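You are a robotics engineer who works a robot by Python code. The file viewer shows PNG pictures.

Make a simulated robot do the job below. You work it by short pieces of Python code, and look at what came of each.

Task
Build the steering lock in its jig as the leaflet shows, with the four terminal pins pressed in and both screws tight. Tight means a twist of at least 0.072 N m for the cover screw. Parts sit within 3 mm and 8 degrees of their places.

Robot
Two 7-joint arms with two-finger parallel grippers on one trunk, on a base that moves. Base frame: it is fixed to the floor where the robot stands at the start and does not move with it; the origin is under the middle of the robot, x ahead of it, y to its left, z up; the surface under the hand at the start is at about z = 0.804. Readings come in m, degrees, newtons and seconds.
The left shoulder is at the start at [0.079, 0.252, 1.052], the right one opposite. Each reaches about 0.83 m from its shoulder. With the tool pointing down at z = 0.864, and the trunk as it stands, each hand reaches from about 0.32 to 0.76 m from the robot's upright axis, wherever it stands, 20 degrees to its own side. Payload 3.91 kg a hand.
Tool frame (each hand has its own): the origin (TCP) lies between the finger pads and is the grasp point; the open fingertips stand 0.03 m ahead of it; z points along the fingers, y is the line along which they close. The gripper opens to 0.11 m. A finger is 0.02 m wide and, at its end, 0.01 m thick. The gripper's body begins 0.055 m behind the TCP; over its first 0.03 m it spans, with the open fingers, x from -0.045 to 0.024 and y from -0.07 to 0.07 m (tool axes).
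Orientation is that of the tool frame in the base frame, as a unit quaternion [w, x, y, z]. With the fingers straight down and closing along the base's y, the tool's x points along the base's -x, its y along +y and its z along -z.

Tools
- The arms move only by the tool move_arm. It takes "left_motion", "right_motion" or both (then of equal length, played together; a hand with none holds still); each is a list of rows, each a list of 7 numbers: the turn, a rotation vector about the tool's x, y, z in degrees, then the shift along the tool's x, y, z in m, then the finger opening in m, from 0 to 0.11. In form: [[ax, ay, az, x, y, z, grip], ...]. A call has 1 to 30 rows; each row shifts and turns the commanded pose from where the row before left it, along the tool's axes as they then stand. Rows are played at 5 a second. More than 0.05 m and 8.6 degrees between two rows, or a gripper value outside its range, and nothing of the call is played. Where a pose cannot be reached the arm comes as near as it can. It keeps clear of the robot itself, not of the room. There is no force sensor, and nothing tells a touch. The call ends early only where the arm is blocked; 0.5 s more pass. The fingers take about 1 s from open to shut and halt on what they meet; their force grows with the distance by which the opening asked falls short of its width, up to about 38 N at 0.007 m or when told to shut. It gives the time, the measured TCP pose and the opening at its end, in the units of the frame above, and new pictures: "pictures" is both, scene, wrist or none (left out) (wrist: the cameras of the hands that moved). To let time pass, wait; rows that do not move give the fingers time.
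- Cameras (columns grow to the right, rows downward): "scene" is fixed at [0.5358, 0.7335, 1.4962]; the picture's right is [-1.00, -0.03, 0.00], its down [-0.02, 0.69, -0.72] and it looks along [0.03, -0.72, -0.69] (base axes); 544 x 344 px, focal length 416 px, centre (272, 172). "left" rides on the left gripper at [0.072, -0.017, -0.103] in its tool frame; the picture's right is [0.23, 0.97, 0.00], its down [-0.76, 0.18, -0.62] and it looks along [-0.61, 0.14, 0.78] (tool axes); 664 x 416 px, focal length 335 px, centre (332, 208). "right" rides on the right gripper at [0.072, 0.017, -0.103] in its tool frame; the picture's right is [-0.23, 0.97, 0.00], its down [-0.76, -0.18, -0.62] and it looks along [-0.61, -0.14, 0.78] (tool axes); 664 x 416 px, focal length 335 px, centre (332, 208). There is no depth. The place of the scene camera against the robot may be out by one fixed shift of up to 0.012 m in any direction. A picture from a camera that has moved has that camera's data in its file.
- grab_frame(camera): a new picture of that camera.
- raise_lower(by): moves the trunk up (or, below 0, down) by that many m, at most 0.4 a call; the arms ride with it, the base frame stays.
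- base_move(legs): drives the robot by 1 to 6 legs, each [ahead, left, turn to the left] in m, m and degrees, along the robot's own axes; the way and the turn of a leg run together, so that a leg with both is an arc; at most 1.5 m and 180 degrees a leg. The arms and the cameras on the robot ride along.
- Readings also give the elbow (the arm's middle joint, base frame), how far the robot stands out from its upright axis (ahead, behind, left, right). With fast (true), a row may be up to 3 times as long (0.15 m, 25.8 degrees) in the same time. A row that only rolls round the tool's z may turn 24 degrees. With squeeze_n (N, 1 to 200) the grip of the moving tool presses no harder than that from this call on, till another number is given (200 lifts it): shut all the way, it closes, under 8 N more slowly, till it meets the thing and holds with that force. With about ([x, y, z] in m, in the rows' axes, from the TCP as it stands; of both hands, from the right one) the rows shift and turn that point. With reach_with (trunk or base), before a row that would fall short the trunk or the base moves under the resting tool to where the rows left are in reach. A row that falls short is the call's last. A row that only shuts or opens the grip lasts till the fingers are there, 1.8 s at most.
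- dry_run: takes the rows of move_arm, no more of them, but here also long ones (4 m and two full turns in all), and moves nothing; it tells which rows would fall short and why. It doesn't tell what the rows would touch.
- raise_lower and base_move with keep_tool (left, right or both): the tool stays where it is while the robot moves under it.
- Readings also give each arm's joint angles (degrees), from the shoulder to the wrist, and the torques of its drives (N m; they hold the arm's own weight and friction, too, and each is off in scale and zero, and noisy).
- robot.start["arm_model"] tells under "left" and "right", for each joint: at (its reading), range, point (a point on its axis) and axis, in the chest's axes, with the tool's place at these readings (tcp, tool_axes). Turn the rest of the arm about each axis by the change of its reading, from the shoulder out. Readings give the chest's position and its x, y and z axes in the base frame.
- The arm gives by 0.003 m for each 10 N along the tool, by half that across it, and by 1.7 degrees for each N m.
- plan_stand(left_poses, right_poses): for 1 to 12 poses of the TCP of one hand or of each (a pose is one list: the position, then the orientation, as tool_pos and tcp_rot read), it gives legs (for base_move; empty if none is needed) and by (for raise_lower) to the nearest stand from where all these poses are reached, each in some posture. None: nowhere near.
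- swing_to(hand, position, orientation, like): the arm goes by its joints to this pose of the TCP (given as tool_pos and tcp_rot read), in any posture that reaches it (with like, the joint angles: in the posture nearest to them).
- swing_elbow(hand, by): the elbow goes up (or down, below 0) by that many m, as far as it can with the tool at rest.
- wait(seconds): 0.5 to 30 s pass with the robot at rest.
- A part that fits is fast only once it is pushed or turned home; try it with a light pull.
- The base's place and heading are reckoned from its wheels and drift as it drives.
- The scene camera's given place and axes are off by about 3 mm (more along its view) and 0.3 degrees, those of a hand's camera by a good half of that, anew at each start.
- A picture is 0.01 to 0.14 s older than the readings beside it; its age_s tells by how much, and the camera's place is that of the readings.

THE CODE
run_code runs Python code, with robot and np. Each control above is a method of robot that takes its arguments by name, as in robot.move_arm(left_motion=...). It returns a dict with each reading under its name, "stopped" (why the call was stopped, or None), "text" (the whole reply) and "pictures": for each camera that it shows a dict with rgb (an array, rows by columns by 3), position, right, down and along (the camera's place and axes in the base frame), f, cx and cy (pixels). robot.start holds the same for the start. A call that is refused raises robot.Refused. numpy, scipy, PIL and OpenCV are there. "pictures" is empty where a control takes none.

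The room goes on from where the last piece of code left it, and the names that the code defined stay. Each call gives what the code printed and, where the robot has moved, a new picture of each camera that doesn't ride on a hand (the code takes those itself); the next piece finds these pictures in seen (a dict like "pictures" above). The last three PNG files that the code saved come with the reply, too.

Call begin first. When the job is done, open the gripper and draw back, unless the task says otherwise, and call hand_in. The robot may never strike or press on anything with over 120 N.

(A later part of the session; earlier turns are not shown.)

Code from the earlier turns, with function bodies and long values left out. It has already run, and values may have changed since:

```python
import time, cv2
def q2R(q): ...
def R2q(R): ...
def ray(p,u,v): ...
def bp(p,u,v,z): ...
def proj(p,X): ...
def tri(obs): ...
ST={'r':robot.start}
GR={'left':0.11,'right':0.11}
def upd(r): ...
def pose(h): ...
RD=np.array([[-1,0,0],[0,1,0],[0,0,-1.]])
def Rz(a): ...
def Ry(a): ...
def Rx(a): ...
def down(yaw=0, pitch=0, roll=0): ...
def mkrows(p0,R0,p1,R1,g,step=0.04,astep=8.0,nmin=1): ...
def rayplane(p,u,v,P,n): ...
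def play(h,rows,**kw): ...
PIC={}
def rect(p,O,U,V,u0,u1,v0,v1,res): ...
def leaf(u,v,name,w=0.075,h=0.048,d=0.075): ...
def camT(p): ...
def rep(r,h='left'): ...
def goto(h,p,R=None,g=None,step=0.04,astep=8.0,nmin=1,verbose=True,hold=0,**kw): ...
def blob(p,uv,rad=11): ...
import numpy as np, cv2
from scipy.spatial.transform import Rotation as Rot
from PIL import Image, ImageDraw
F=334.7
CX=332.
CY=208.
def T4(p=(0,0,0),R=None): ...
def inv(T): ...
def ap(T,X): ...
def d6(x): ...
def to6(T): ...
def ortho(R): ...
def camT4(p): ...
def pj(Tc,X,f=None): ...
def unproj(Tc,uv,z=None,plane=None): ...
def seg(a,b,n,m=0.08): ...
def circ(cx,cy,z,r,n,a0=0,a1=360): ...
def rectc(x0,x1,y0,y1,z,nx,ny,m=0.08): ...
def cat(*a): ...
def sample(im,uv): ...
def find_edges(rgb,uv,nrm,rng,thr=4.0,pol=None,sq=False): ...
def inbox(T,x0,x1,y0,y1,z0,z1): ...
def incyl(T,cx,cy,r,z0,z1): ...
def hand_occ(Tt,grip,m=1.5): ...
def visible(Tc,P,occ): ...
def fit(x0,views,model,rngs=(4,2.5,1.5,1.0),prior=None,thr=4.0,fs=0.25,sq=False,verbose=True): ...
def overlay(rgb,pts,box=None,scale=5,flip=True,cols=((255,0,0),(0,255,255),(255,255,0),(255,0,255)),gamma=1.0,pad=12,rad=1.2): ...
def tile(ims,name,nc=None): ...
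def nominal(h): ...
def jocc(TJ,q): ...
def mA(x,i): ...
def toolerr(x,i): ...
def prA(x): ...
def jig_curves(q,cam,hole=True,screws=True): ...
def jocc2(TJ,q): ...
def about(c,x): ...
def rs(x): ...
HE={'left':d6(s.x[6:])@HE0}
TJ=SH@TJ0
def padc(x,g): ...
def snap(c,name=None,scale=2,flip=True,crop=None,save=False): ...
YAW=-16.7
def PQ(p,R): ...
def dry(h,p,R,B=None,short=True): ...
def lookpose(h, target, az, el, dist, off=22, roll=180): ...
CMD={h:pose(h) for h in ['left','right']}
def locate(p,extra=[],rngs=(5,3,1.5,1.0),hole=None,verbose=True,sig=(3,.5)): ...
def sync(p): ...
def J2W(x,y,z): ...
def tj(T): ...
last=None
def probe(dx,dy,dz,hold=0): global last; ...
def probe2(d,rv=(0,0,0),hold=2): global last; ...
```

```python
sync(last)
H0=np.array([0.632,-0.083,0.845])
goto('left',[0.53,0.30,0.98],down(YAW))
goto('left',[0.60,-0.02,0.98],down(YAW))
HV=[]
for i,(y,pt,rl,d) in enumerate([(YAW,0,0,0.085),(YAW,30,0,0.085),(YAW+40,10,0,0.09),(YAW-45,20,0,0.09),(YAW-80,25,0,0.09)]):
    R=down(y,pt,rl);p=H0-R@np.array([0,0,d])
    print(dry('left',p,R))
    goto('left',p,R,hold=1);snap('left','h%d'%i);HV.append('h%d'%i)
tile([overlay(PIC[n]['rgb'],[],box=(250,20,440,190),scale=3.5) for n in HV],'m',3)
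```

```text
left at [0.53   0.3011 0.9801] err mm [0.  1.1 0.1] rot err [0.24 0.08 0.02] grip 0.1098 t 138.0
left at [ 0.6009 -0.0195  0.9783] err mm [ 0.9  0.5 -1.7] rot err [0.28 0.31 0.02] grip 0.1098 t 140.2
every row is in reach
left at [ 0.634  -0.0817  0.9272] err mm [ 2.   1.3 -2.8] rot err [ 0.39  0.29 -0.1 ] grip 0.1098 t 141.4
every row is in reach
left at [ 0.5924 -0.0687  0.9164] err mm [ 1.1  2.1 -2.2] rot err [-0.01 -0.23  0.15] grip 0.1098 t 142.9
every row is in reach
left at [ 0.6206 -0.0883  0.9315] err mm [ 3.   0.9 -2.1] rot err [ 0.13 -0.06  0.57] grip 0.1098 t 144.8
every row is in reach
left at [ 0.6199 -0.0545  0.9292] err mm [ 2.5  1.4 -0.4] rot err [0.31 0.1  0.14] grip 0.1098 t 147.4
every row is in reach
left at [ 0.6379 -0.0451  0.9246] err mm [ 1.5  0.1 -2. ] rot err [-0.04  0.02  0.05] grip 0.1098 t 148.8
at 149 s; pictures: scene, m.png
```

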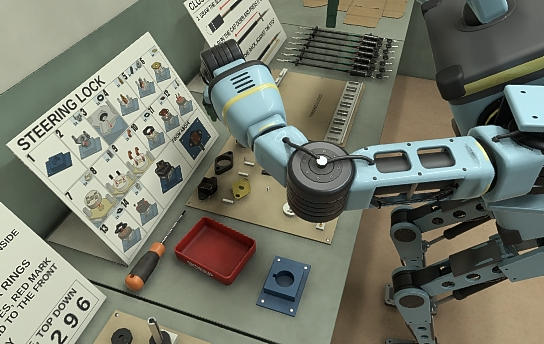

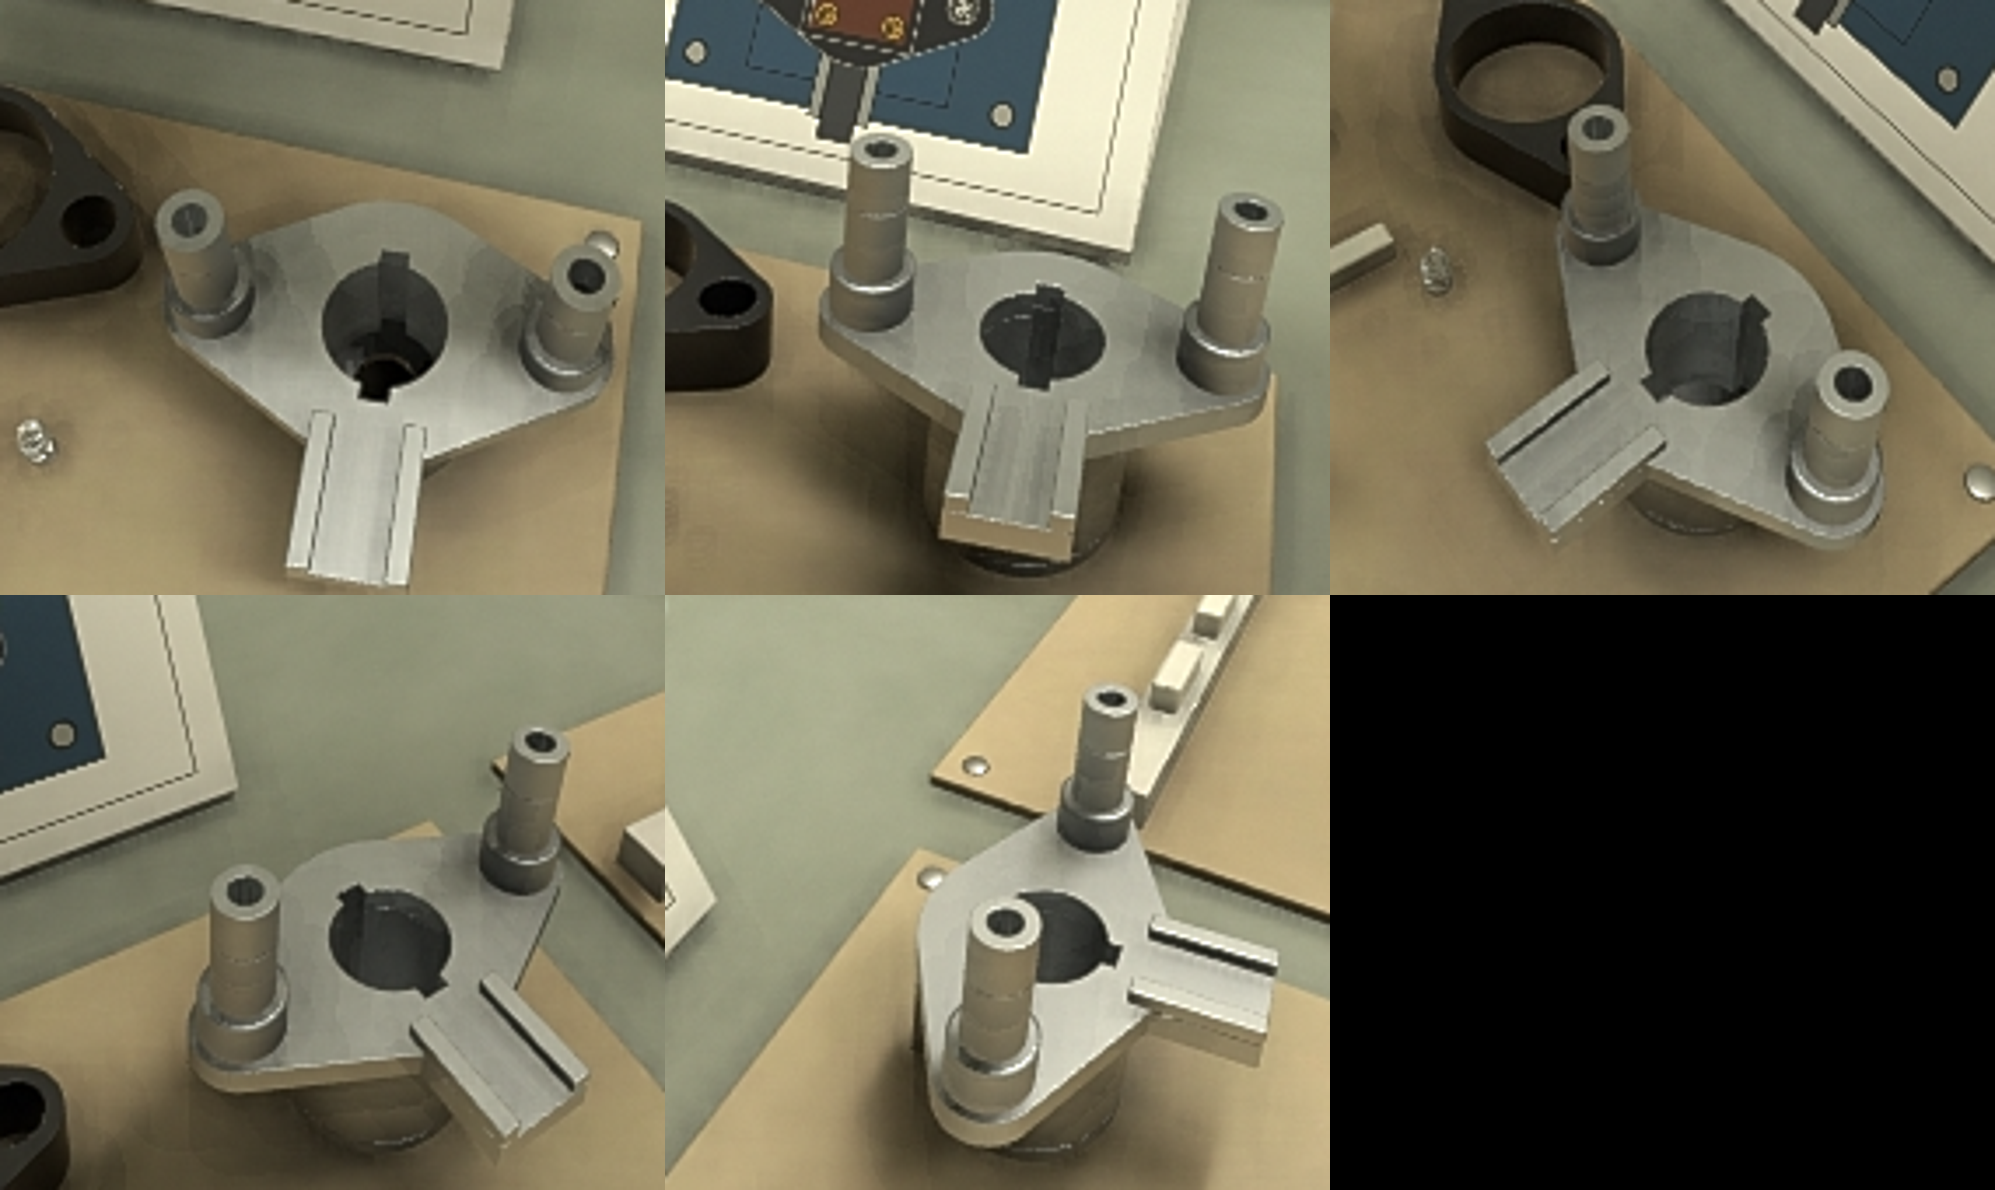

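```python
def tri2(obs):
    A=np.zeros((3,3));b=np.zeros(3)
    for Tc,uv in obs:
        o=Tc[:3,3];d=Tc[:3,:3]@np.array([(uv[0]-CX)/F,(uv[1]-CY)/F,1]);d/=np.linalg.norm(d);M=np.eye(3)-np.outer(d,d);A+=M;b+=M@o
    X=np.linalg.solve(A,b);return X,np.round([pj(Tc,X)-uv for Tc,uv in obs],1)
def tl(k,x,y): return (PIC[HV[k]]['Tc'],np.array([440-(x-665*(k%3))/3.5,190-(y-595*(k//3))/3.5]))
pts={'postL':[(189,218),(881,150),(1598,128),(245,891),(1005,923)],'postR':[(585,275),(1251,211),(1853,383),(541,743),(1110,699)],'bore':[(385,327),(1042,335),(1708,349),(390,941),(1055,937)],
'chLout':[(287,570),(945,492),(1486,443),(498,1136),(1267,1022)],'chRout':[(408,584),(1075,515),(1551,530),(586,1075),(1277,953)]}
HP={}
for k,v in pts.items():
    X,r=tri2([tl(i,*q) for i,q in enumerate(v)]);HP[k]=X;print(k,X,np.abs(r).max())
dd=HP['postL']-HP['postR'];hy=np.degrees(np.arctan2(dd[1],dd[0]))-90;print(np.linalg.norm(dd),hy)
TH0=T4(np.r_[(HP['postL']+HP['postR'])[:2]/2,HP['bore'][2]],Rz(hy))
for k in HP: print(k,ap(inv(TH0),HP[k])*1e3)
```

```text
postL [ 0.6369 -0.0557  0.8716] 2.3
postR [ 0.6248 -0.1125  0.8716] 2.4
bore [ 0.6302 -0.0842  0.8418] 1.8
chLout [ 0.5954 -0.0678  0.8455] 2.1
chRout [ 0.5923 -0.0847  0.8446] 2.0
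0.05801311493770788 -11.982604733696562
postL [ 0.     29.0065 29.7704]
postR [  0.     -29.0065  29.8477]
bore [-0.6609 -0.1877  0.    ]
chLout [-38.0703   8.5771   3.6716]
chRout [-37.653   -8.5764   2.8112]
at 149 s; pictures: none, as the robot has not moved
```

```python
lib2=r'''
def sil(cx,cy,r,z0,z1,cam,n=6):
    d=np.array([cam[0]-cx,cam[1]-cy]);L=np.linalg.norm(d);a=np.arctan2(d[1],d[0]);b=np.arccos(min(0.999,r/L))
    return cat(*[seg((cx+r*np.cos(a+s*b),cy+r*np.sin(a+s*b),z0),(cx+r*np.cos(a+s*b),cy+r*np.sin(a+s*b),z1),n,0.1) for s in(1,-1)])
def arcn(cx,cy,z,r,cam,n=8,near=True,half=70):
    a=np.degrees(np.arctan2(cam[1]-cy,cam[0]-cx))+(0 if near else 180)
    return circ(cx,cy,z,r,n,a-half,a+half)
def hull2(R,r,L,z,ns=8,nb=7,ne=7,both=True):
    # hull of a circle R at the origin and circles r at y=+-L
    al=np.degrees(np.arcsin((R-r)/L));c=[]
    ca,sa=np.cos(np.radians(al)),np.sin(np.radians(al))
    for sx in(1,-1):
        for sy in(1,-1): c.append(seg((sx*R*ca,sy*R*sa,z),(sx*r*ca,sy*(L+r*sa),z),ns,0.05))
    c+=[circ(0,0,z,R,nb,-al+3,al-3),circ(0,0,z,R,nb,180-al+3,180+al-3),circ(0,L,z,r,ne,al+5,180-al-5),circ(0,-L,z,r,ne,180+al+5,360-al-5)]
    return cat(*c)
def india(T,R,r,L,z0,z1):
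    Ti=inv(T);sa=(R-r)/L;ca=np.sqrt(1-sa*sa)
    def f(X):
        Y=ap(Ti,X)*1e3;x=np.abs(Y[...,0]);y=np.abs(Y[...,1]);k=-sa*x+ca*y
        d=np.where(k<0,np.hypot(x,y)-R,np.where(k>ca*L,np.hypot(x,y-L)-r,x*ca+y*sa-R))
        return (d<0)&(Y[...,2]>z0)&(Y[...,2]<z1)
    return f
def camin(T,Tc): return ap(inv(T),Tc[:3,3])*1e3
'''
open('vl.py','a').write(lib2);exec(lib2)
HN=['py','hz','pr','hr','sr','sz','br','R','r','x0','x1','wi','wo','wz','ft','Br','Bz']
HQ=np.array([29,30,4.6,2.2,6.5,7,9.6,22.5,8,-14,-38,5.5,8.6,3,5,17,-36.])
def hous_curves(q,cam,barrel=True):
    py,hz,pr,hr,sr,sz,br,R,r,x0,x1,wi,wo,wz,ft,Br,Bz=q
    c=[]
    for s in(1,-1):
        c+=[circ(0,s*py,hz,hr,12),arcn(0,s*py,hz,pr,cam,9,False,85),sil(0,s*py,pr,sz+2,hz,cam,8),sil(0,s*py,sr,0.5,sz,cam,3)]
        c+=[seg((x0,s*wo,wz),(x1,s*wo,wz),8),seg((x0,s*wi,wz),(x1,s*wi,wz),8),seg((x1,s*wi,wz),(x1,s*wo,wz),2,0.3),seg((x0,s*wi,wz),(x0,s*wo,wz),2,0.3)]
    c+=[circ(0,0,0,br,12,22,158),circ(0,0,0,br,12,202,338),hull2(R,r,py,0)]
    if barrel:c+=[sil(0,0,Br,Bz+2,-ft-2,cam,8),arcn(0,0,Bz,Br,cam,12),seg((x1,-wo,-ft),(x1,wo,-ft),5)]
    return cat(*c)
def hous_occ(T,q=None,m=0.4):
    py,hz,pr,hr,sr,sz,br,R,r,x0,x1,wi,wo,wz,ft,Br,Bz=HQ if q is None else q
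    o=[india(T,R+m,r+m,py,-ft-m,-m),incyl(T,0,0,Br-0.5,Bz+0.5,-ft),inbox(T,x1+0.1,-15,-wo-m,wo+m,-ft+0.2,wz-0.6)]
    for s in(1,-1):o+=[incyl(T,0,s*py,pr-0.25,0,hz-0.3),incyl(T,0,s*py,sr-0.25,0,sz-0.3)]
    return o
def multifit(names,T0,q0,curves,occf,qsig,rngs=(3,2,1.2),free=(0,1,2,5),dsig=(0.6,0.15),thr=4.0,sq=False,psig=None):
    """object pose (free dofs) + dims + per-view offsets"""
    n=len(names);nq=len(q0);nf=len(free);c0=T0[:3,3]
    def To(x):
        d=np.zeros(6);d[list(free)]=x[nq:nq+nf];return T0@d6(d)
    def Tc(x,i): return about(c0,x[nq+nf+6*i:nq+nf+6*i+6])@PIC[names[i]]['Tc']
    cm=[camin(T0,PIC[k]['Tc']) for k in names]
    cache={}
    def mod(x,i):
        key=(i,x[:nq].tobytes())
        if key not in cache:
            if len(cache)>400:cache.clear()
            cache[key]=curves(q0+x[:nq],cm[i])
        return Tc(x,i),ap(To(x),cache[key])
    ds=np.concatenate([np.r_[[dsig[0]]*3,[dsig[1]]*3]*(0.15 if 'inf' in PIC[k] else 1) for k in names])
    sg=np.r_[np.ones(nq)*qsig,np.full(nf,10.) if psig is None else psig,ds]
    vs=[dict(rgb=PIC[k]['rgb'],occ=(lambda x,k=k:occf(To(x),q0+x[:nq])+hand_occ(PIC[k]['Tt'],PIC[k]['grip']))) for k in names]
    x,inf=fit(np.zeros(nq+nf+6*n),vs,mod,rngs=rngs,prior=lambda x:x/sg,thr=thr,sq=sq)
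    inf['uv']=[pj(mod(x,i)[0],mod(x,i)[1][inf['ms'][i][0],0]) for i in range(n)];inf['Tc']=[Tc(x,i) for i in range(n)]
    inf['dev']=x[nq+nf:].reshape(-1,6)
    return To(x),q0+x[:nq],inf
def showfit(names,inf,scale=4,nc=None,name='m',**kw): tile([overlay(PIC[k]['rgb'],[inf['uv'][i]],scale=scale,**kw) for i,k in enumerate(names)],name,nc)
t0=time.time()
TH,HQ,inf=multifit(HV,TH0,HQ,hous_curves,hous_occ,1.5,rngs=(4,2.5,1.5,1))
print(time.time()-t0,dict(zip(HN,np.round(HQ,2))),inf['sd'][:21],to6(TH),inf['dev'])
showfit(HV,inf,4,3)
```

```text
fit n [190, 208, 195, 197, 195] mad 0.16
6.535996198654175 {'py': np.float64(28.97), 'hz': np.float64(29.92), 'pr': np.float64(4.95), 'hr': np.float64(2.57), 'sr': np.float64(6.96), 'sz': np.float64(7.01), 'br': np.float64(10.34), 'R': np.float64(21.91), 'r': np.float64(8.45), 'x0': np.float64(-16.4), 'x1': np.float64(-37.8), 'wi': np.float64(5.72), 'wo': np.float64(8.84), 'wz': np.float64(2.77), 'ft': np.float64(5.05), 'Br': np.float64(16.9), 'Bz': np.float64(-34.64)} [0.0875 0.0991 0.0209 0.0205 0.0368 1.4999 0.0363 0.0703 0.0383 0.0748 0.1197 0.0301 0.0357 0.0651 0.1253 0.0773 0.1715 0.3665 0.2836 0.5488 0.0725] [630.6746 -84.2633 841.8613   0.       0.     -12.0256] [[-0.4713  0.2904 -1.4897  0.1548  0.1271 -0.1652]
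 [-0.5198 -0.5485 -0.0101  0.1828 -0.098   0.0391]
 [-0.2423  0.1201  0.3963  0.0435  0.0617  0.2922]
 [ 1.0218  0.2995  0.3799  0.2317  0.0938 -0.1077]
 [ 0.2121 -0.161   0.7233 -0.0781 -0.1497 -0.0584]]
at 149 s; pictures: m.png
```

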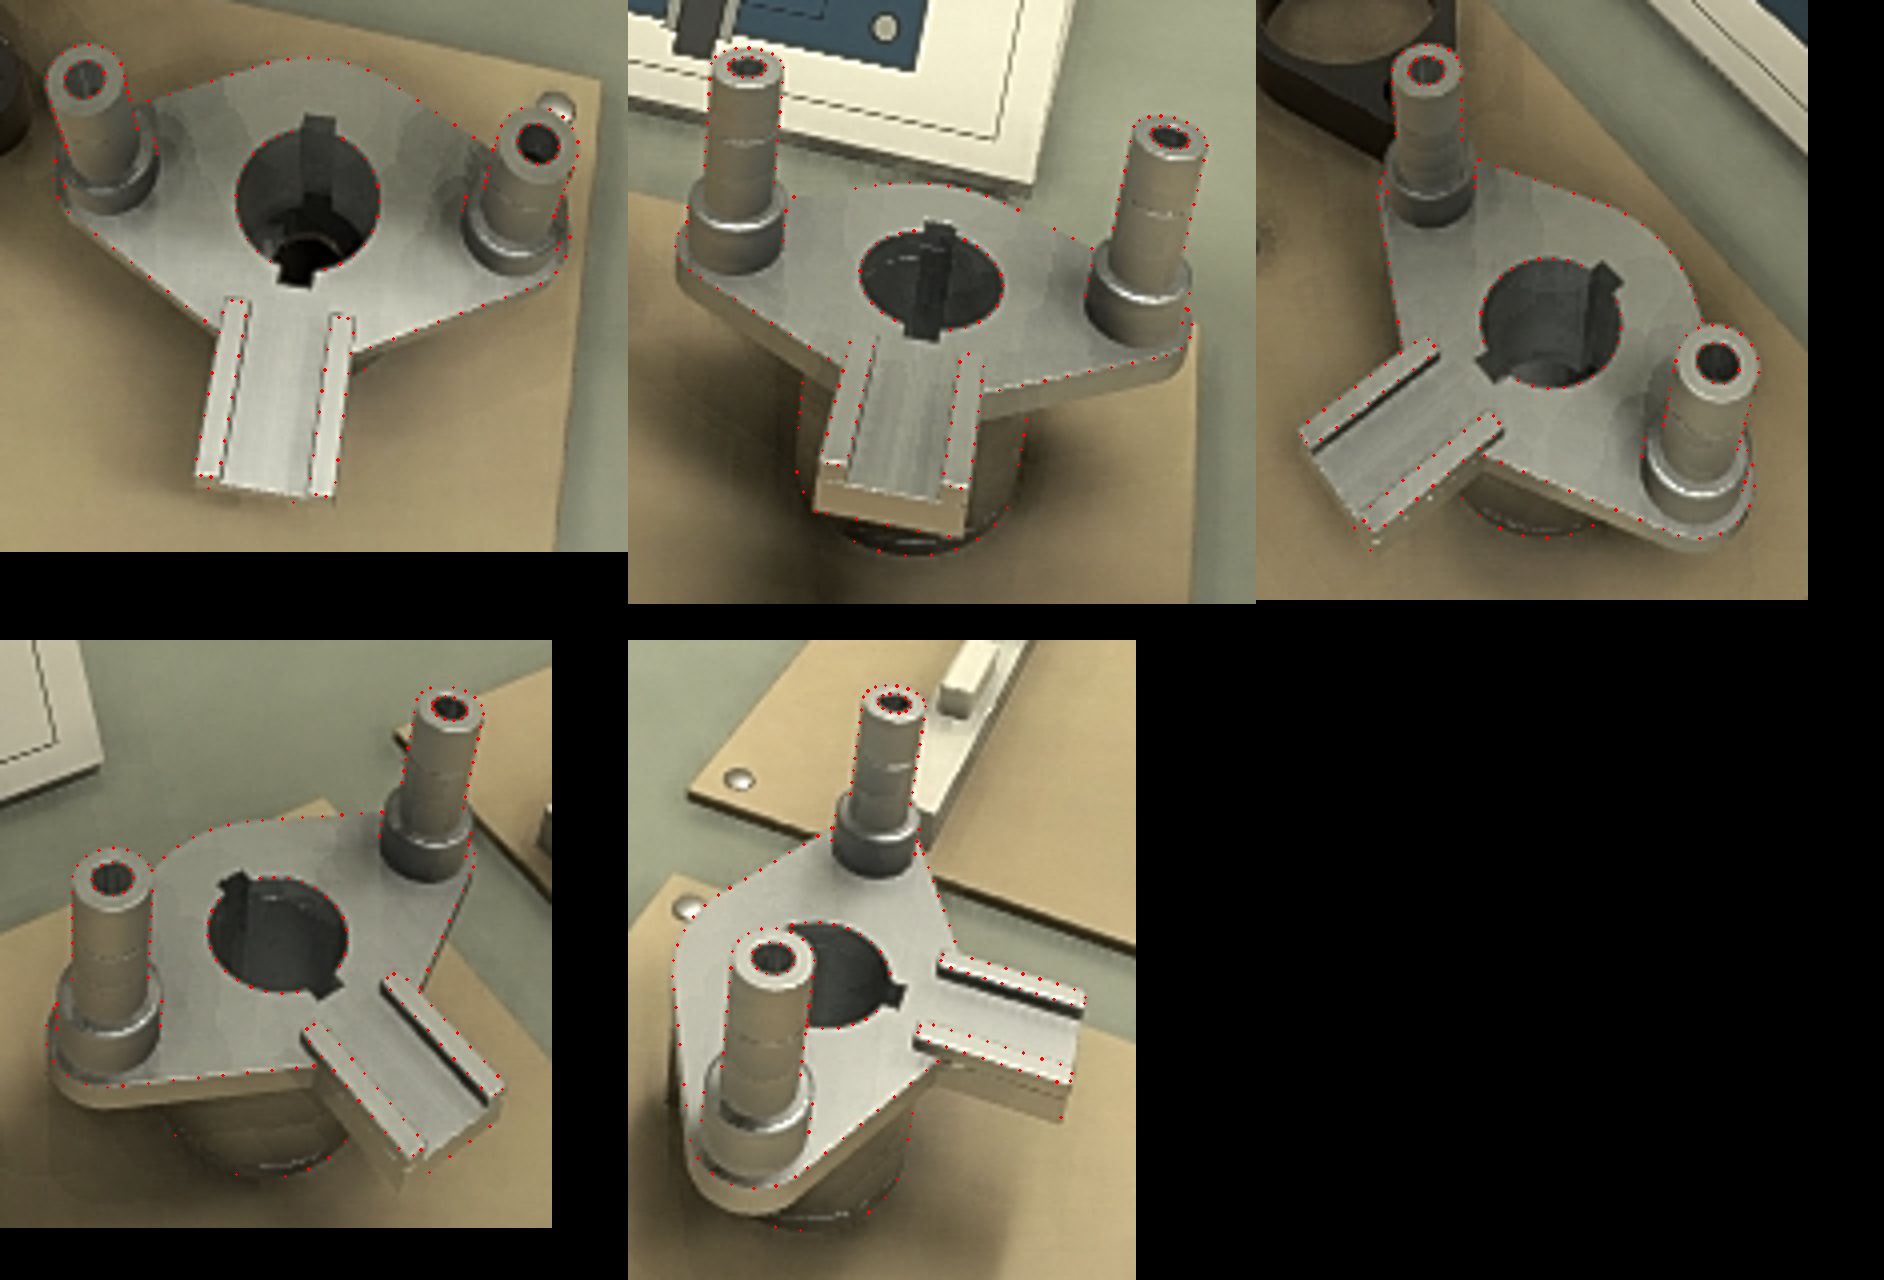

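```python
def objfit(p,T0,curves,occf=None,free=(0,1,2,5),sig=(3,3,1,3,3,5),rngs=(5,3,1.5,1),thr=4.0,sq=False,hand=True,verbose=True,extra=[],fs=0.25):
    Tc=p['Tc'];C=curves(camin(T0,Tc));pol=None
    if isinstance(C,tuple):C,pol=C
    def To(x):
        d=np.zeros(6);d[list(free)]=x;return T0@d6(d)
    sg=np.array(sig,float)[list(free)]
    occ=lambda x:(occf(To(x)) if occf else [])+(hand_occ(p['Tt'],p['grip'],0.5) if hand else [])+extra
    x,inf=fit(np.zeros(len(free)),[dict(rgb=p['rgb'],occ=occ)],lambda x,i:(Tc,ap(To(x),C),pol),rngs=rngs,prior=lambda x:x/sg,thr=thr,sq=sq,verbose=False,fs=fs)
    T=To(x);inf['uv']=pj(Tc,ap(T,C[inf['ms'][0][0],0]));inf['all']=pj(Tc,ap(T,C[:,0]))
    if verbose: print('objfit',np.round(x,2),'sd',np.round(inf['sd'],2),'n',inf['n'],'mad %.2f'%inf['mad'])
    return T,inf
def yawof(T): return np.degrees(np.arctan2(T[1,0],T[0,0]))
PADX=0.0007
def grasp_pose(T,ztip,dyaw=0,dx=0,dy=0):
    # pad centre over the part's origin (+dx,dy in part mm); finger tips ztip mm above the origin
    R=down(yawof(T)+dyaw);P=ap(T,np.array([dx,dy,0])*1e-3)+[0,0,ztip*1e-3]
    return P-R@np.array([PADX,-0.0002,0.0286]),R
goto('left',[0.63,-0.07,0.95],down(YAW-20))
p_,R_=grasp_pose(TH,40)
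goto('left',p_,R_,g=0.088,hold=3)
p=snap('left','a')
TH1,inf=objfit(p,TH,lambda c:hous_curves(HQ,c),hous_occ,sig=(3,3,3,1,1,3))
p_,R_=grasp_pose(TH1,11)
goto('left',p_,R_,hold=1,step=0.015)
p=snap('left','a')
TH2,inf=objfit(p,TH1,lambda c:hous_curves(HQ,c),hous_occ,sig=(3,3,3,1,1,3))
print(to6(inv(p['Tt'])@TH2@T4(R=RD)))
tile([overlay(p['rgb'],[inf['uv']],scale=4,pad=40)],'m')
```

```text
left at [ 0.6335 -0.0699  0.9481] err mm [ 3.5  0.1 -1.9] rot err [0.25 0.04 0.59] grip 0.1098 t 151.0
left at [ 0.6329 -0.0837  0.9096] err mm [ 1.5  0.5 -0.9] rot err [0.48 0.18 0.32] grip 0.0875 t 152.4
objfit [ 0.48  0.51 -1.05  0.05] sd [0.04 0.02 0.11 0.05] n [196] mad 0.19
left at [ 0.6347 -0.0811  0.8775] err mm [ 2.7  2.7 -2.9] rot err [0.13 0.1  0.27] grip 0.0875 t 153.7
objfit [ 0.18 -1.14  0.35 -0.03] sd [0.04 0.02 0.07 0.04] n [196] mad 0.18
[ 0.5247 -1.3433 39.2477  0.      0.      0.0322]
at 154 s; pictures: scene, m.png
```

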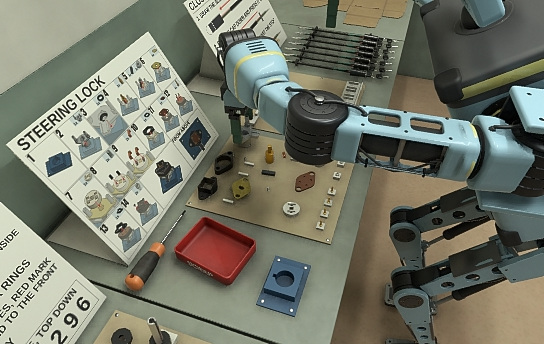

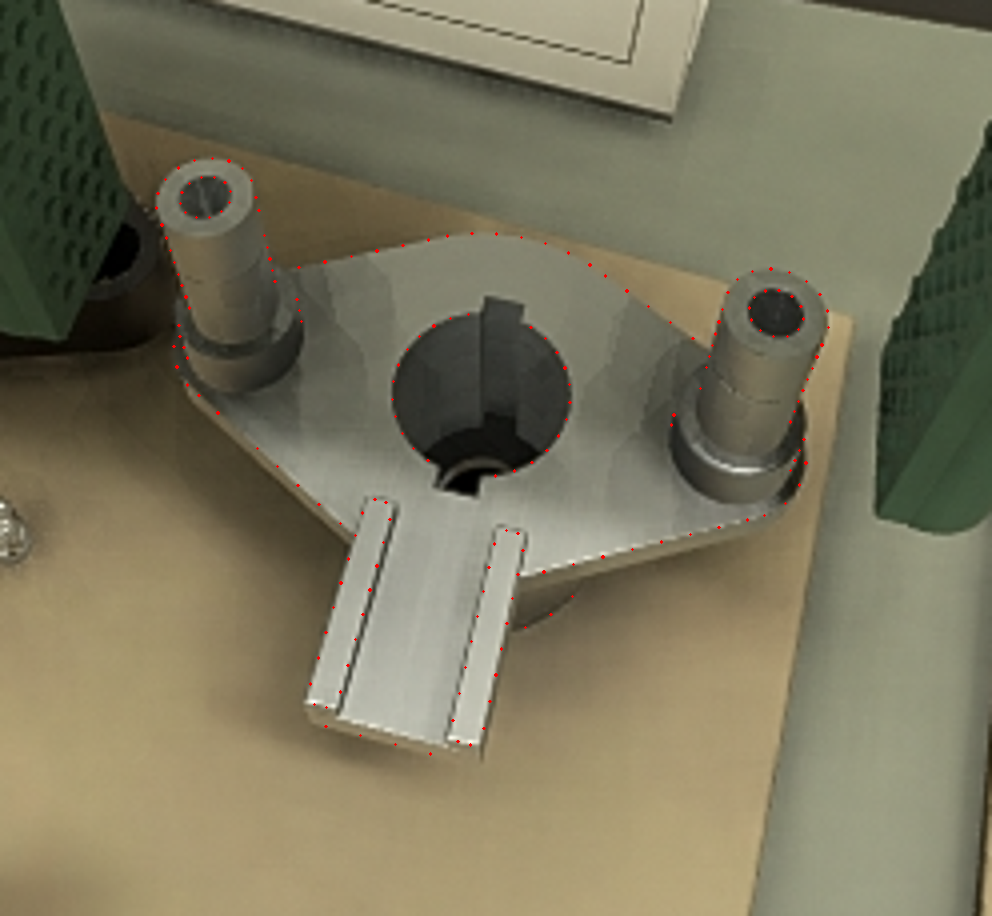

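```python
def grip(h,g,sq=None,n=3):
    kw={} if sq is None else dict(squeeze_n=sq)
    GR[h]=g
    r=upd(robot.move_arm(**{h+'_motion':[[0,0,0,0,0,0,g]]*n},**kw))
    print('grip',r[h+'_grip_width'],r['stopped']);return r
def rel(h,d,**kw): return goto(h,CMD[h][0]+np.array(d)*1e-3,**kw)
p_,R_=grasp_pose(TH2,11.5)
goto('left',p_,R_,hold=1)
grip('left',0.0,sq=20)
p=snap('left','a');Ta,inf=objfit(p,TH2,lambda c:hous_curves(HQ,c),hous_occ,free=range(6),sig=(3,3,3,1,1,3))
print(to6(inv(p['Tt'])@Ta@T4(R=RD)));G=inv(p['Tt'])@Ta
rel('left',(0,0,10),hold=1,nmin=2);rel('left',(0,0,70),hold=1,step=0.02)
p=snap('left','a');Ta,inf=objfit(p,p['Tt']@G,lambda c:hous_curves(HQ,c),hous_occ,free=range(6),sig=(3,3,3,1,1,3))
G=inv(p['Tt'])@Ta;print(to6(G@T4(R=RD)))
tile([overlay(p['rgb'],[inf['uv']],scale=4,pad=40)],'m')
```

```text
left at [ 0.6341 -0.0855  0.8805] err mm [ 2.2 -0.5 -0.8] rot err [0.24 0.09 0.3 ] grip 0.0875 t 154.1
grip 0.0676 None
objfit [-1.14  0.04 -0.51 -0.21 -0.1  -0.09] sd [0.04 0.03 0.09 0.09 0.08 0.06] n [174] mad 0.20
[ 1.8367 -0.1594 40.6077  0.2107 -0.1026  0.0941]
left at [ 0.6345 -0.0837  0.8886] err mm [ 2.6  1.3 -2.7] rot err [ 0.34 -0.04  0.3 ] grip 0.0676 t 156.7
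left at [ 0.6359 -0.0837  0.9584] err mm [ 4.   1.3 -2.9] rot err [ 0.23 -0.02  0.3 ] grip 0.0676 t 157.9
objfit [ 0.01  0.02 -0.06  0.04  0.02  0.06] sd [0.04 0.03 0.08 0.08 0.08 0.06] n [174] mad 0.20
[ 1.8266 -0.1391 40.672   0.1751 -0.0868  0.0336]
at 158 s; pictures: scene, m.png
```

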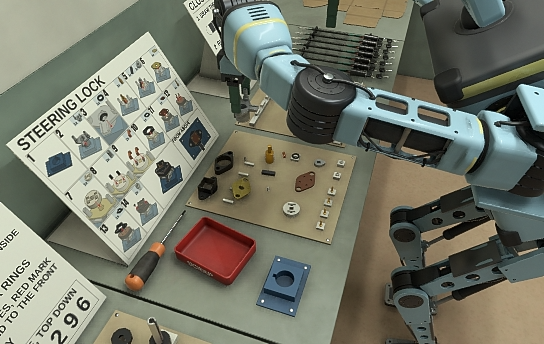

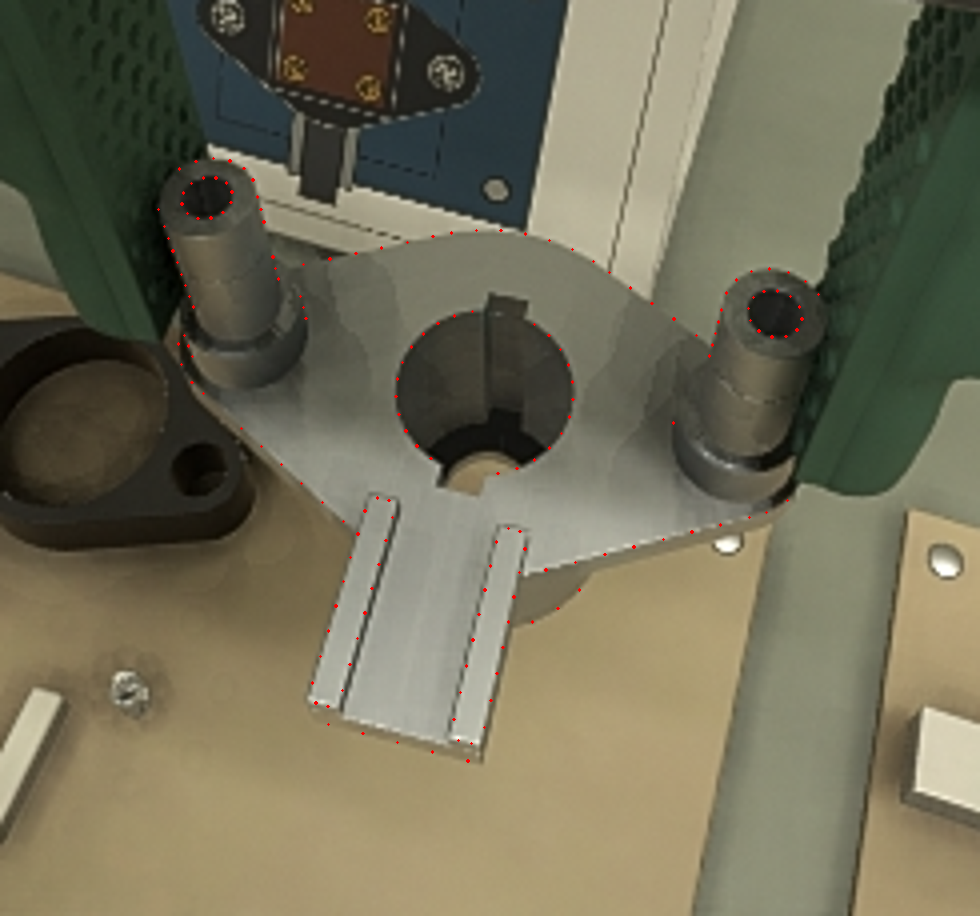

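```python
def TJp(x=0,y=0,z=0,yaw=0): return TJ@T4(np.array([x,y,z])*1e-3,Rz(yaw))
rng_=np.random.default_rng(0)
def measure(G,occf=None,rngs=(6,3,1.5,1),verbose=False,h='left'):
    p=snap(h,'a')
    locate(p,extra=occf(p['Tt']@G) if occf else [],rngs=rngs,verbose=verbose)
    if p['inf']['mad']>0.3 or p['inf']['n'][0]<50: print('WEAK LOCATE',p['inf']['mad'],p['inf']['n'])
    return p
def perr(p,G,Tg,ref=(0,0,0)):
    T=p['Tt']@G;r=np.array(ref)*1e-3
    return np.r_[TJ[:3,:3].T@(ap(T,r)-ap(Tg,r))*1e3,np.degrees(Rot.from_matrix(TJ[:3,:3].T@T[:3,:3]@Tg[:3,:3].T@TJ[:3,:3]).as_rotvec())]
def servo(G,Tg,occf=None,ref=(0,0,0),tol=0.25,ztol=0.8,atol=0.45,n=14,first=True,h='left',step=0.02,quiet=False):
    Tt=Tg@inv(G)
    if first: goto(h,Tt[:3,3],Tt[:3,:3],hold=1,verbose=False,step=step)
    for k in range(n):
        p=measure(G,occf,h=h);e=perr(p,G,Tg,ref)
        if not quiet: print(' servo',k,np.round(e,2),'n',p['inf']['n'][0],'mad %.2f'%p['inf']['mad'])
        t=tol*(1+max(0,k-5)*0.1)
        if np.hypot(e[0],e[1])<t and abs(e[2])<ztol and np.abs(e[3:]).max()<atol or k==n-1:
            sync(p);break
        sync(p)
        rv=np.where(np.abs(e[3:])>0.3,-e[3:],0)
        dR=Rot.from_rotvec(np.radians(TJ[:3,:3]@rv)).as_matrix()
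        d=-e[:3].copy()
        if abs(d[2])<0.55:d[2]=0
        c=ap(p['Tt']@G,np.array(ref)*1e-3)
        P=c+dR@(CMD[h][0]-c)+TJ[:3,:3]@d*1e-3;Rn=dR@CMD[h][1]
        if k>=3 and k%2==1:   # come in from another side
            a=rng_.uniform(0,6.28);goto(h,P+0.002*np.array([np.cos(a),np.sin(a),0.3]),Rn,verbose=False)
        goto(h,P,Rn,hold=1,verbose=False)
    if quiet: print(' servo',k,np.round(e,2),'n',p['inf']['n'][0],'mad %.2f'%p['inf']['mad'])
    return p,e
Tt=TJp(z=85)@inv(G)
goto('left',[Tt[0,3],Tt[1,3],0.96],Tt[:3,:3],step=0.03)
p,e=servo(G,TJp(z=55),hous_occ,ref=(0,0,-35),tol=1)
Ta,inf=objfit(p,p['Tt']@G,lambda c:hous_curves(HQ,c),hous_occ,free=range(6),sig=(3,3,3,1,1,3));G=inv(p['Tt'])@Ta
p,e=servo(G,TJp(z=39),hous_occ,ref=(0,0,-35))
tile([overlay(p['rgb'],[pj(p['Tc'],p['C'][p['inf']['ms'][0][0],0])],scale=4,pad=40)],'m')
```

```text
left at [0.5299 0.316  0.958 ] err mm [ 1.5  0.6 -2. ] rot err [-0.14  0.31  0.46] grip 0.0676 t 161.2
 servo 0 [-0.44  0.08 -0.82 -0.12  0.26  0.44] n 127 mad 0.11
 servo 1 [-0.34  0.37  0.32 -0.04  0.33 -0.04] n 131 mad 0.14
objfit [-0.05 -0.04  0.11  0.01  0.05 -0.06] sd [0.04 0.03 0.08 0.08 0.07 0.05] n [179] mad 0.18
 servo 0 [-0.4  -0.48 -0.51 -0.01 -0.06 -0.09] n 114 mad 0.12
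 servo 1 [ 0.43 -0.2  -0.37  0.11 -0.07 -0.08] n 111 mad 0.14
 servo 2 [ 0.13  0.79  0.01  0.09 -0.1  -0.1 ] n 111 mad 0.14
 servo 3 [ 0.52  0.03  0.23  0.1  -0.09 -0.08] n 112 mad 0.14
 servo 4 [ 0.2   0.23 -0.97  0.1  -0.09 -0.08] n 111 mad 0.12
 servo 5 [ 0.66 -0.7   0.25  0.14  0.02 -0.1 ] n 114 mad 0.16
 servo 6 [-0.47  0.26  0.93  0.12 -0.09 -0.06] n 113 mad 0.13
 servo 7 [-0.38  0.2   0.19  0.06 -0.12 -0.11] n 112 mad 0.13
 servo 8 [ 1.15 -0.31 -0.29  0.15 -0.1  -0.08] n 112 mad 0.15
 servo 9 [-0.24  0.51  0.04  0.08 -0.12 -0.09] n 111 mad 0.13
 servo 10 [ 0.49 -0.32 -0.42  0.18 -0.08 -0.06] n 112 mad 0.14
 servo 11 [-0.96  0.4  -0.09  0.15 -0.05 -0.07] n 113 mad 0.14
 servo 12 [ 0.64 -0.05  0.88  0.07 -0.12 -0.1 ] n 110 mad 0.11
 servo 13 [-0.09 -0.18 -0.82  0.06 -0.13 -0.08] n 114 mad 0.12
at 173 s; pictures: scene, m.png
```

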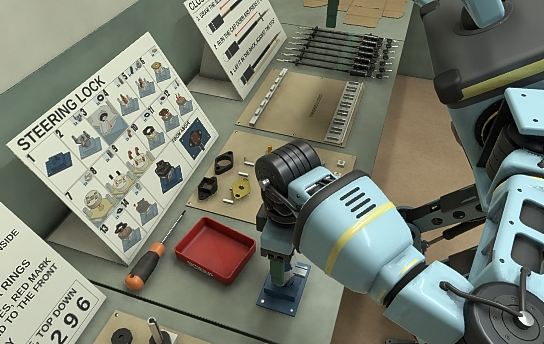

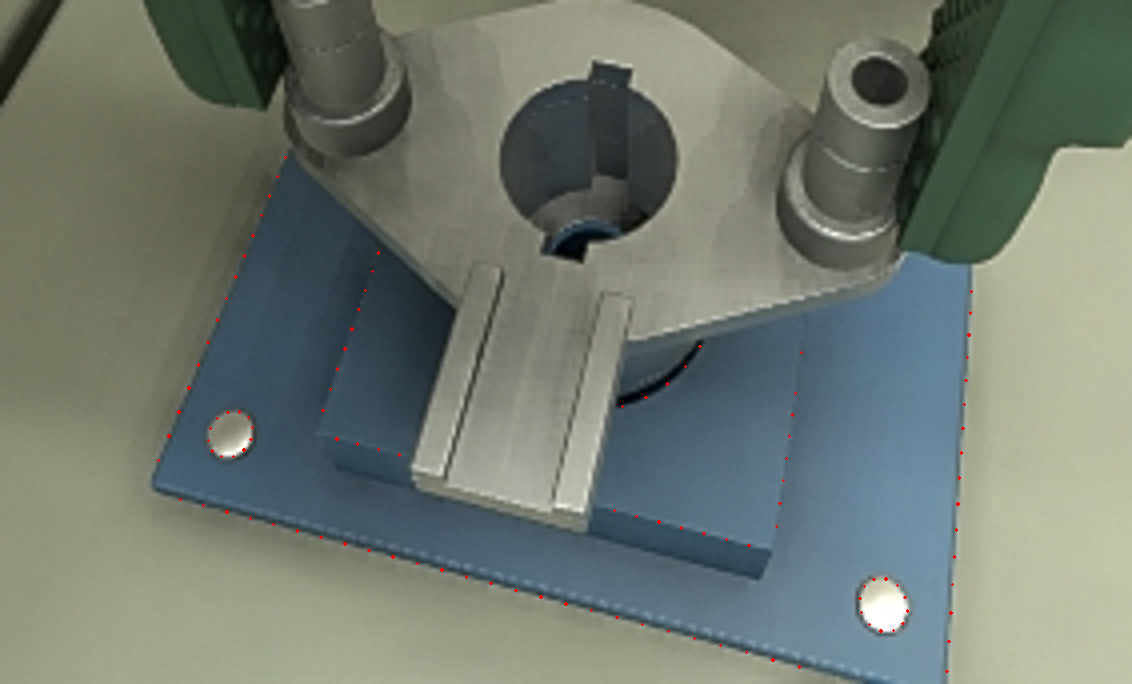

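```python
def descend(G,Tg,zs,occf=None,ref=(0,0,0),lagmax=1.3,curves=None,free=range(6),h='left',slipmax=1.0,fitkw={}):
    # zs: heights (mm) of the part above Tg to be commanded; stops when the hand lags or the part slips
    out=[]
    for z in zs:
        cur=(inv(Tg)@T4(*CMD[h])@G)[2,3]*1e3
        rel(h,(0,0,z-cur),hold=1,verbose=False,step=0.004)
        p=measure(G,occf,h=h);e=perr(p,G,Tg,ref);s=''
        slip=0
        if curves is not None:
            Ta,inf=objfit(p,p['Tt']@G,curves,occf,free=free,sig=(2,2,2,2,2,2),verbose=False,rngs=(3,1.5,1),**fitkw)
            d=to6(inv(p['Tt']@G)@Ta);s='slip %s mad %.2f'%(np.round(d,2),inf['mad']);slip=d[2];p['part']=Ta;p['pinf']=inf
        print(' z cmd %.1f'%z,'is',np.round(e,2),'lag %.2f'%(e[2]-z),s,'tq',ST['r'][h+'_joint torques'][:4])
        if e[2]-z>lagmax or slip>slipmax: print(' -> contact');break
    return p,e
p,e=descend(G,TJp(),np.arange(36,13,-2.0),hous_occ,ref=(0,0,-35),curves=lambda c:hous_curves(HQ,c,False))
tile([overlay(p['rgb'],[pj(p['Tc'],p['C'][p['inf']['ms'][0][0],0])],scale=4,pad=40)],'m')
```

```text
z cmd 36.0 is [-0.5  -0.16 36.03  0.09 -0.05 -0.07] lag 0.03 slip [ 0.05  0.02 -0.07  0.03 -0.04 -0.  ] mad 0.16 tq [11.86, 1.23, 8.51, 0.68]
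 z cmd 34.0 is [-0.38 -0.08 34.2   0.07 -0.07 -0.11] lag 0.20 slip [ 0.06  0.03 -0.07  0.04 -0.05 -0.  ] mad 0.17 tq [11.76, 1.99, 8.69, 1.23]
 z cmd 32.0 is [-0.42  0.06 32.31  0.13 -0.   -0.1 ] lag 0.31 slip [ 0.05  0.03 -0.06  0.04 -0.04  0.  ] mad 0.16 tq [11.98, 2.06, 8.58, 1.02]
 z cmd 30.0 is [-0.49  0.24 30.34  0.06 -0.08 -0.11] lag 0.34 slip [ 0.06  0.03 -0.08  0.03 -0.03 -0.  ] mad 0.18 tq [12.43, 2.13, 8.89, 1.05]
 z cmd 28.0 is [-0.36  0.34 27.73  0.05 -0.11 -0.1 ] lag -0.27 slip [ 0.04  0.03 -0.06  0.04 -0.03  0.01] mad 0.18 tq [11.41, 1.24, 8.82, 1.4]
 z cmd 26.0 is [-0.61 -0.   26.04  0.09 -0.22 -0.07] lag 0.04 slip [ 0.05  0.02 -0.07  0.01 -0.02  0.01] mad 0.18 tq [11.32, 1.12, 8.57, 0.84]
 z cmd 24.0 is [-0.58  0.15 23.97  0.06 -0.08 -0.09] lag -0.03 slip [ 0.04  0.03 -0.06  0.05 -0.04  0.01] mad 0.18 tq [11.68, 1.03, 8.98, 0.9]
 z cmd 22.0 is [-0.58  0.1  21.98  0.25 -0.11 -0.05] lag -0.02 slip [ 0.05  0.03 -0.05  0.05 -0.05  0.02] mad 0.17 tq [11.67, 1.21, 8.34, 1.56]
 z cmd 20.0 is [-0.52  0.21 20.03  0.08 -0.01 -0.1 ] lag 0.03 slip [ 0.03  0.02 -0.02  0.07 -0.06  0.02] mad 0.15 tq [11.57, 1.28, 8.7, 1.11]
 z cmd 18.0 is [-0.45  0.38 17.94  0.16 -0.07 -0.09] lag -0.06 slip [ 0.03  0.02 -0.01  0.04 -0.08  0.01] mad 0.17 tq [12.11, 1.93, 8.75, 0.98]
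 z cmd 16.0 is [-0.58  0.   17.28  0.23 -0.27 -0.06] lag 1.28 slip [ 0.03  0.01 -0.01  0.03 -0.07  0.  ] mad 0.13 tq [10.77, 1.69, 7.42, 1.28]
 z cmd 14.0 is [-0.58  0.01 17.26  0.23 -0.14 -0.04] lag 3.26 slip [ 0.03  0.02 -0.01  0.04 -0.07  0.02] mad 0.15 tq [9.1, 1.58, 6.65, 1.49]
 -> contact
at 179 s; pictures: scene, m.png
```

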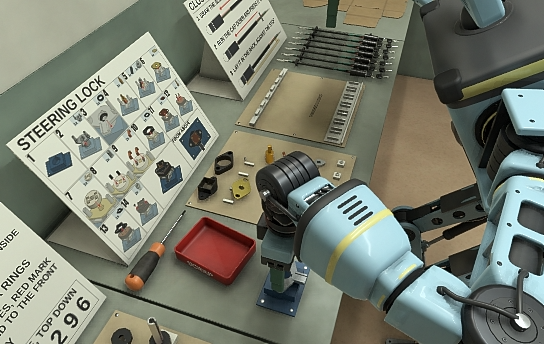

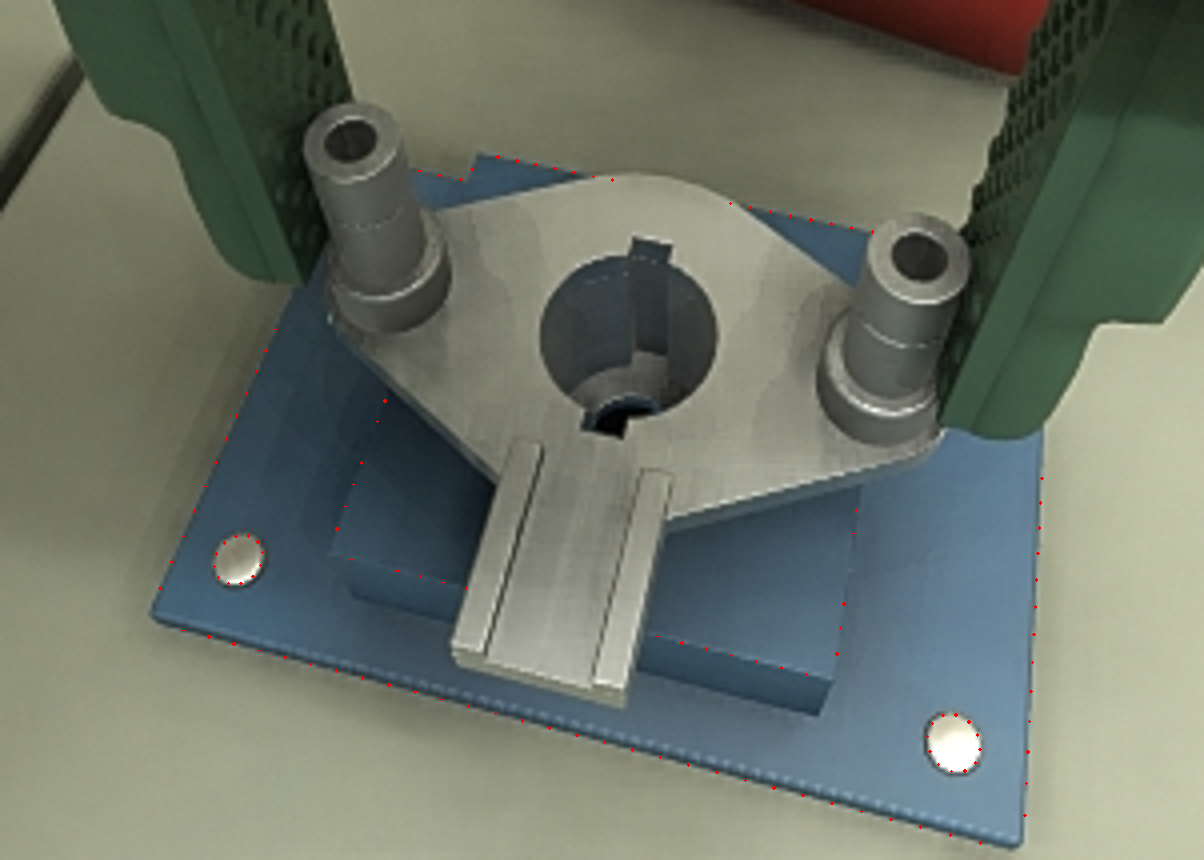

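```python
rel('left',(0,0,3),hold=1,verbose=False)
grip('left',0.085)
rel('left',(0,0,35),hold=1,step=0.015)
TH=TJp(z=17.2)
JOCC=hous_occ(TH,m=1.0)
p=measure(None,verbose=True);sync(p)
TH,inf=objfit(p,TH,lambda c:hous_curves(HQ,c,False),hous_occ,free=range(6),sig=(2,2,1,1,1,2));print(to6(inv(TJ)@TH))
im1=overlay(p['rgb'],[inf['uv']],scale=4,pad=40)
def rectT(p,T,x0,x1,y0,y1,res=0.1,gamma=1.0):
    # picture laid on the plane z=0 of frame T; up = +x, left = +y
    xs=np.arange(x1,x0,-res);ys=np.arange(y1,y0,-res)
    X=np.stack(np.broadcast_arrays(xs[:,None],ys[None,:],0.),-1)*1e-3
    im=sample(p['rgb'],pj(p['Tc'],ap(T,X)))
    if gamma!=1: im=(255*(im/255.)**gamma).astype(np.uint8)
    im=Image.fromarray(im);d=ImageDraw.Draw(im)
    st=5 if (x1-x0)>25 else 2
    for x in np.arange(np.ceil(x0/st)*st,x1,st):
        d.line([0,(x1-x)/res,6,(x1-x)/res],fill='red');d.text((8,(x1-x)/res-5),'%g'%x,fill='red')
    for y in np.arange(np.ceil(y0/st)*st,y1,st):
        d.line([(y1-y)/res,0,(y1-y)/res,6],fill='red');d.text(((y1-y)/res-5,8),'%g'%y,fill='red')
    return im
q=dict(PIC['j1']);q['Tc']=HE['left']
Tp=T4([0.0104,0,0.0286],np.array([[0,0,1],[0,1,0],[-1,0,0.]]))
tile([im1,rectT(q,Tp,-5,65,-30,30,0.08,gamma=0.6)],'m')
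```

```text
grip 0.0848 None
left at [0.5266 0.3163 0.914 ] err mm [-1.5  1.1  0.2] rot err [-0.1   0.03  0.01] grip 0.0848 t 181.8
locate [-0.73  0.28 -0.5   0.09  0.03 -0.02] n [145] mad 0.12 sd [0.04 0.05 0.09 0.1  0.11 0.04]
objfit [-0.44 -0.02 -0.23  0.15 -0.02 -0.08] sd [0.05 0.03 0.11 0.1  0.09 0.06] n [190] mad 0.15
[-0.4413 -0.0222 16.971   0.1522 -0.0156 -0.0798]
at 182 s; pictures: scene, m.png
```

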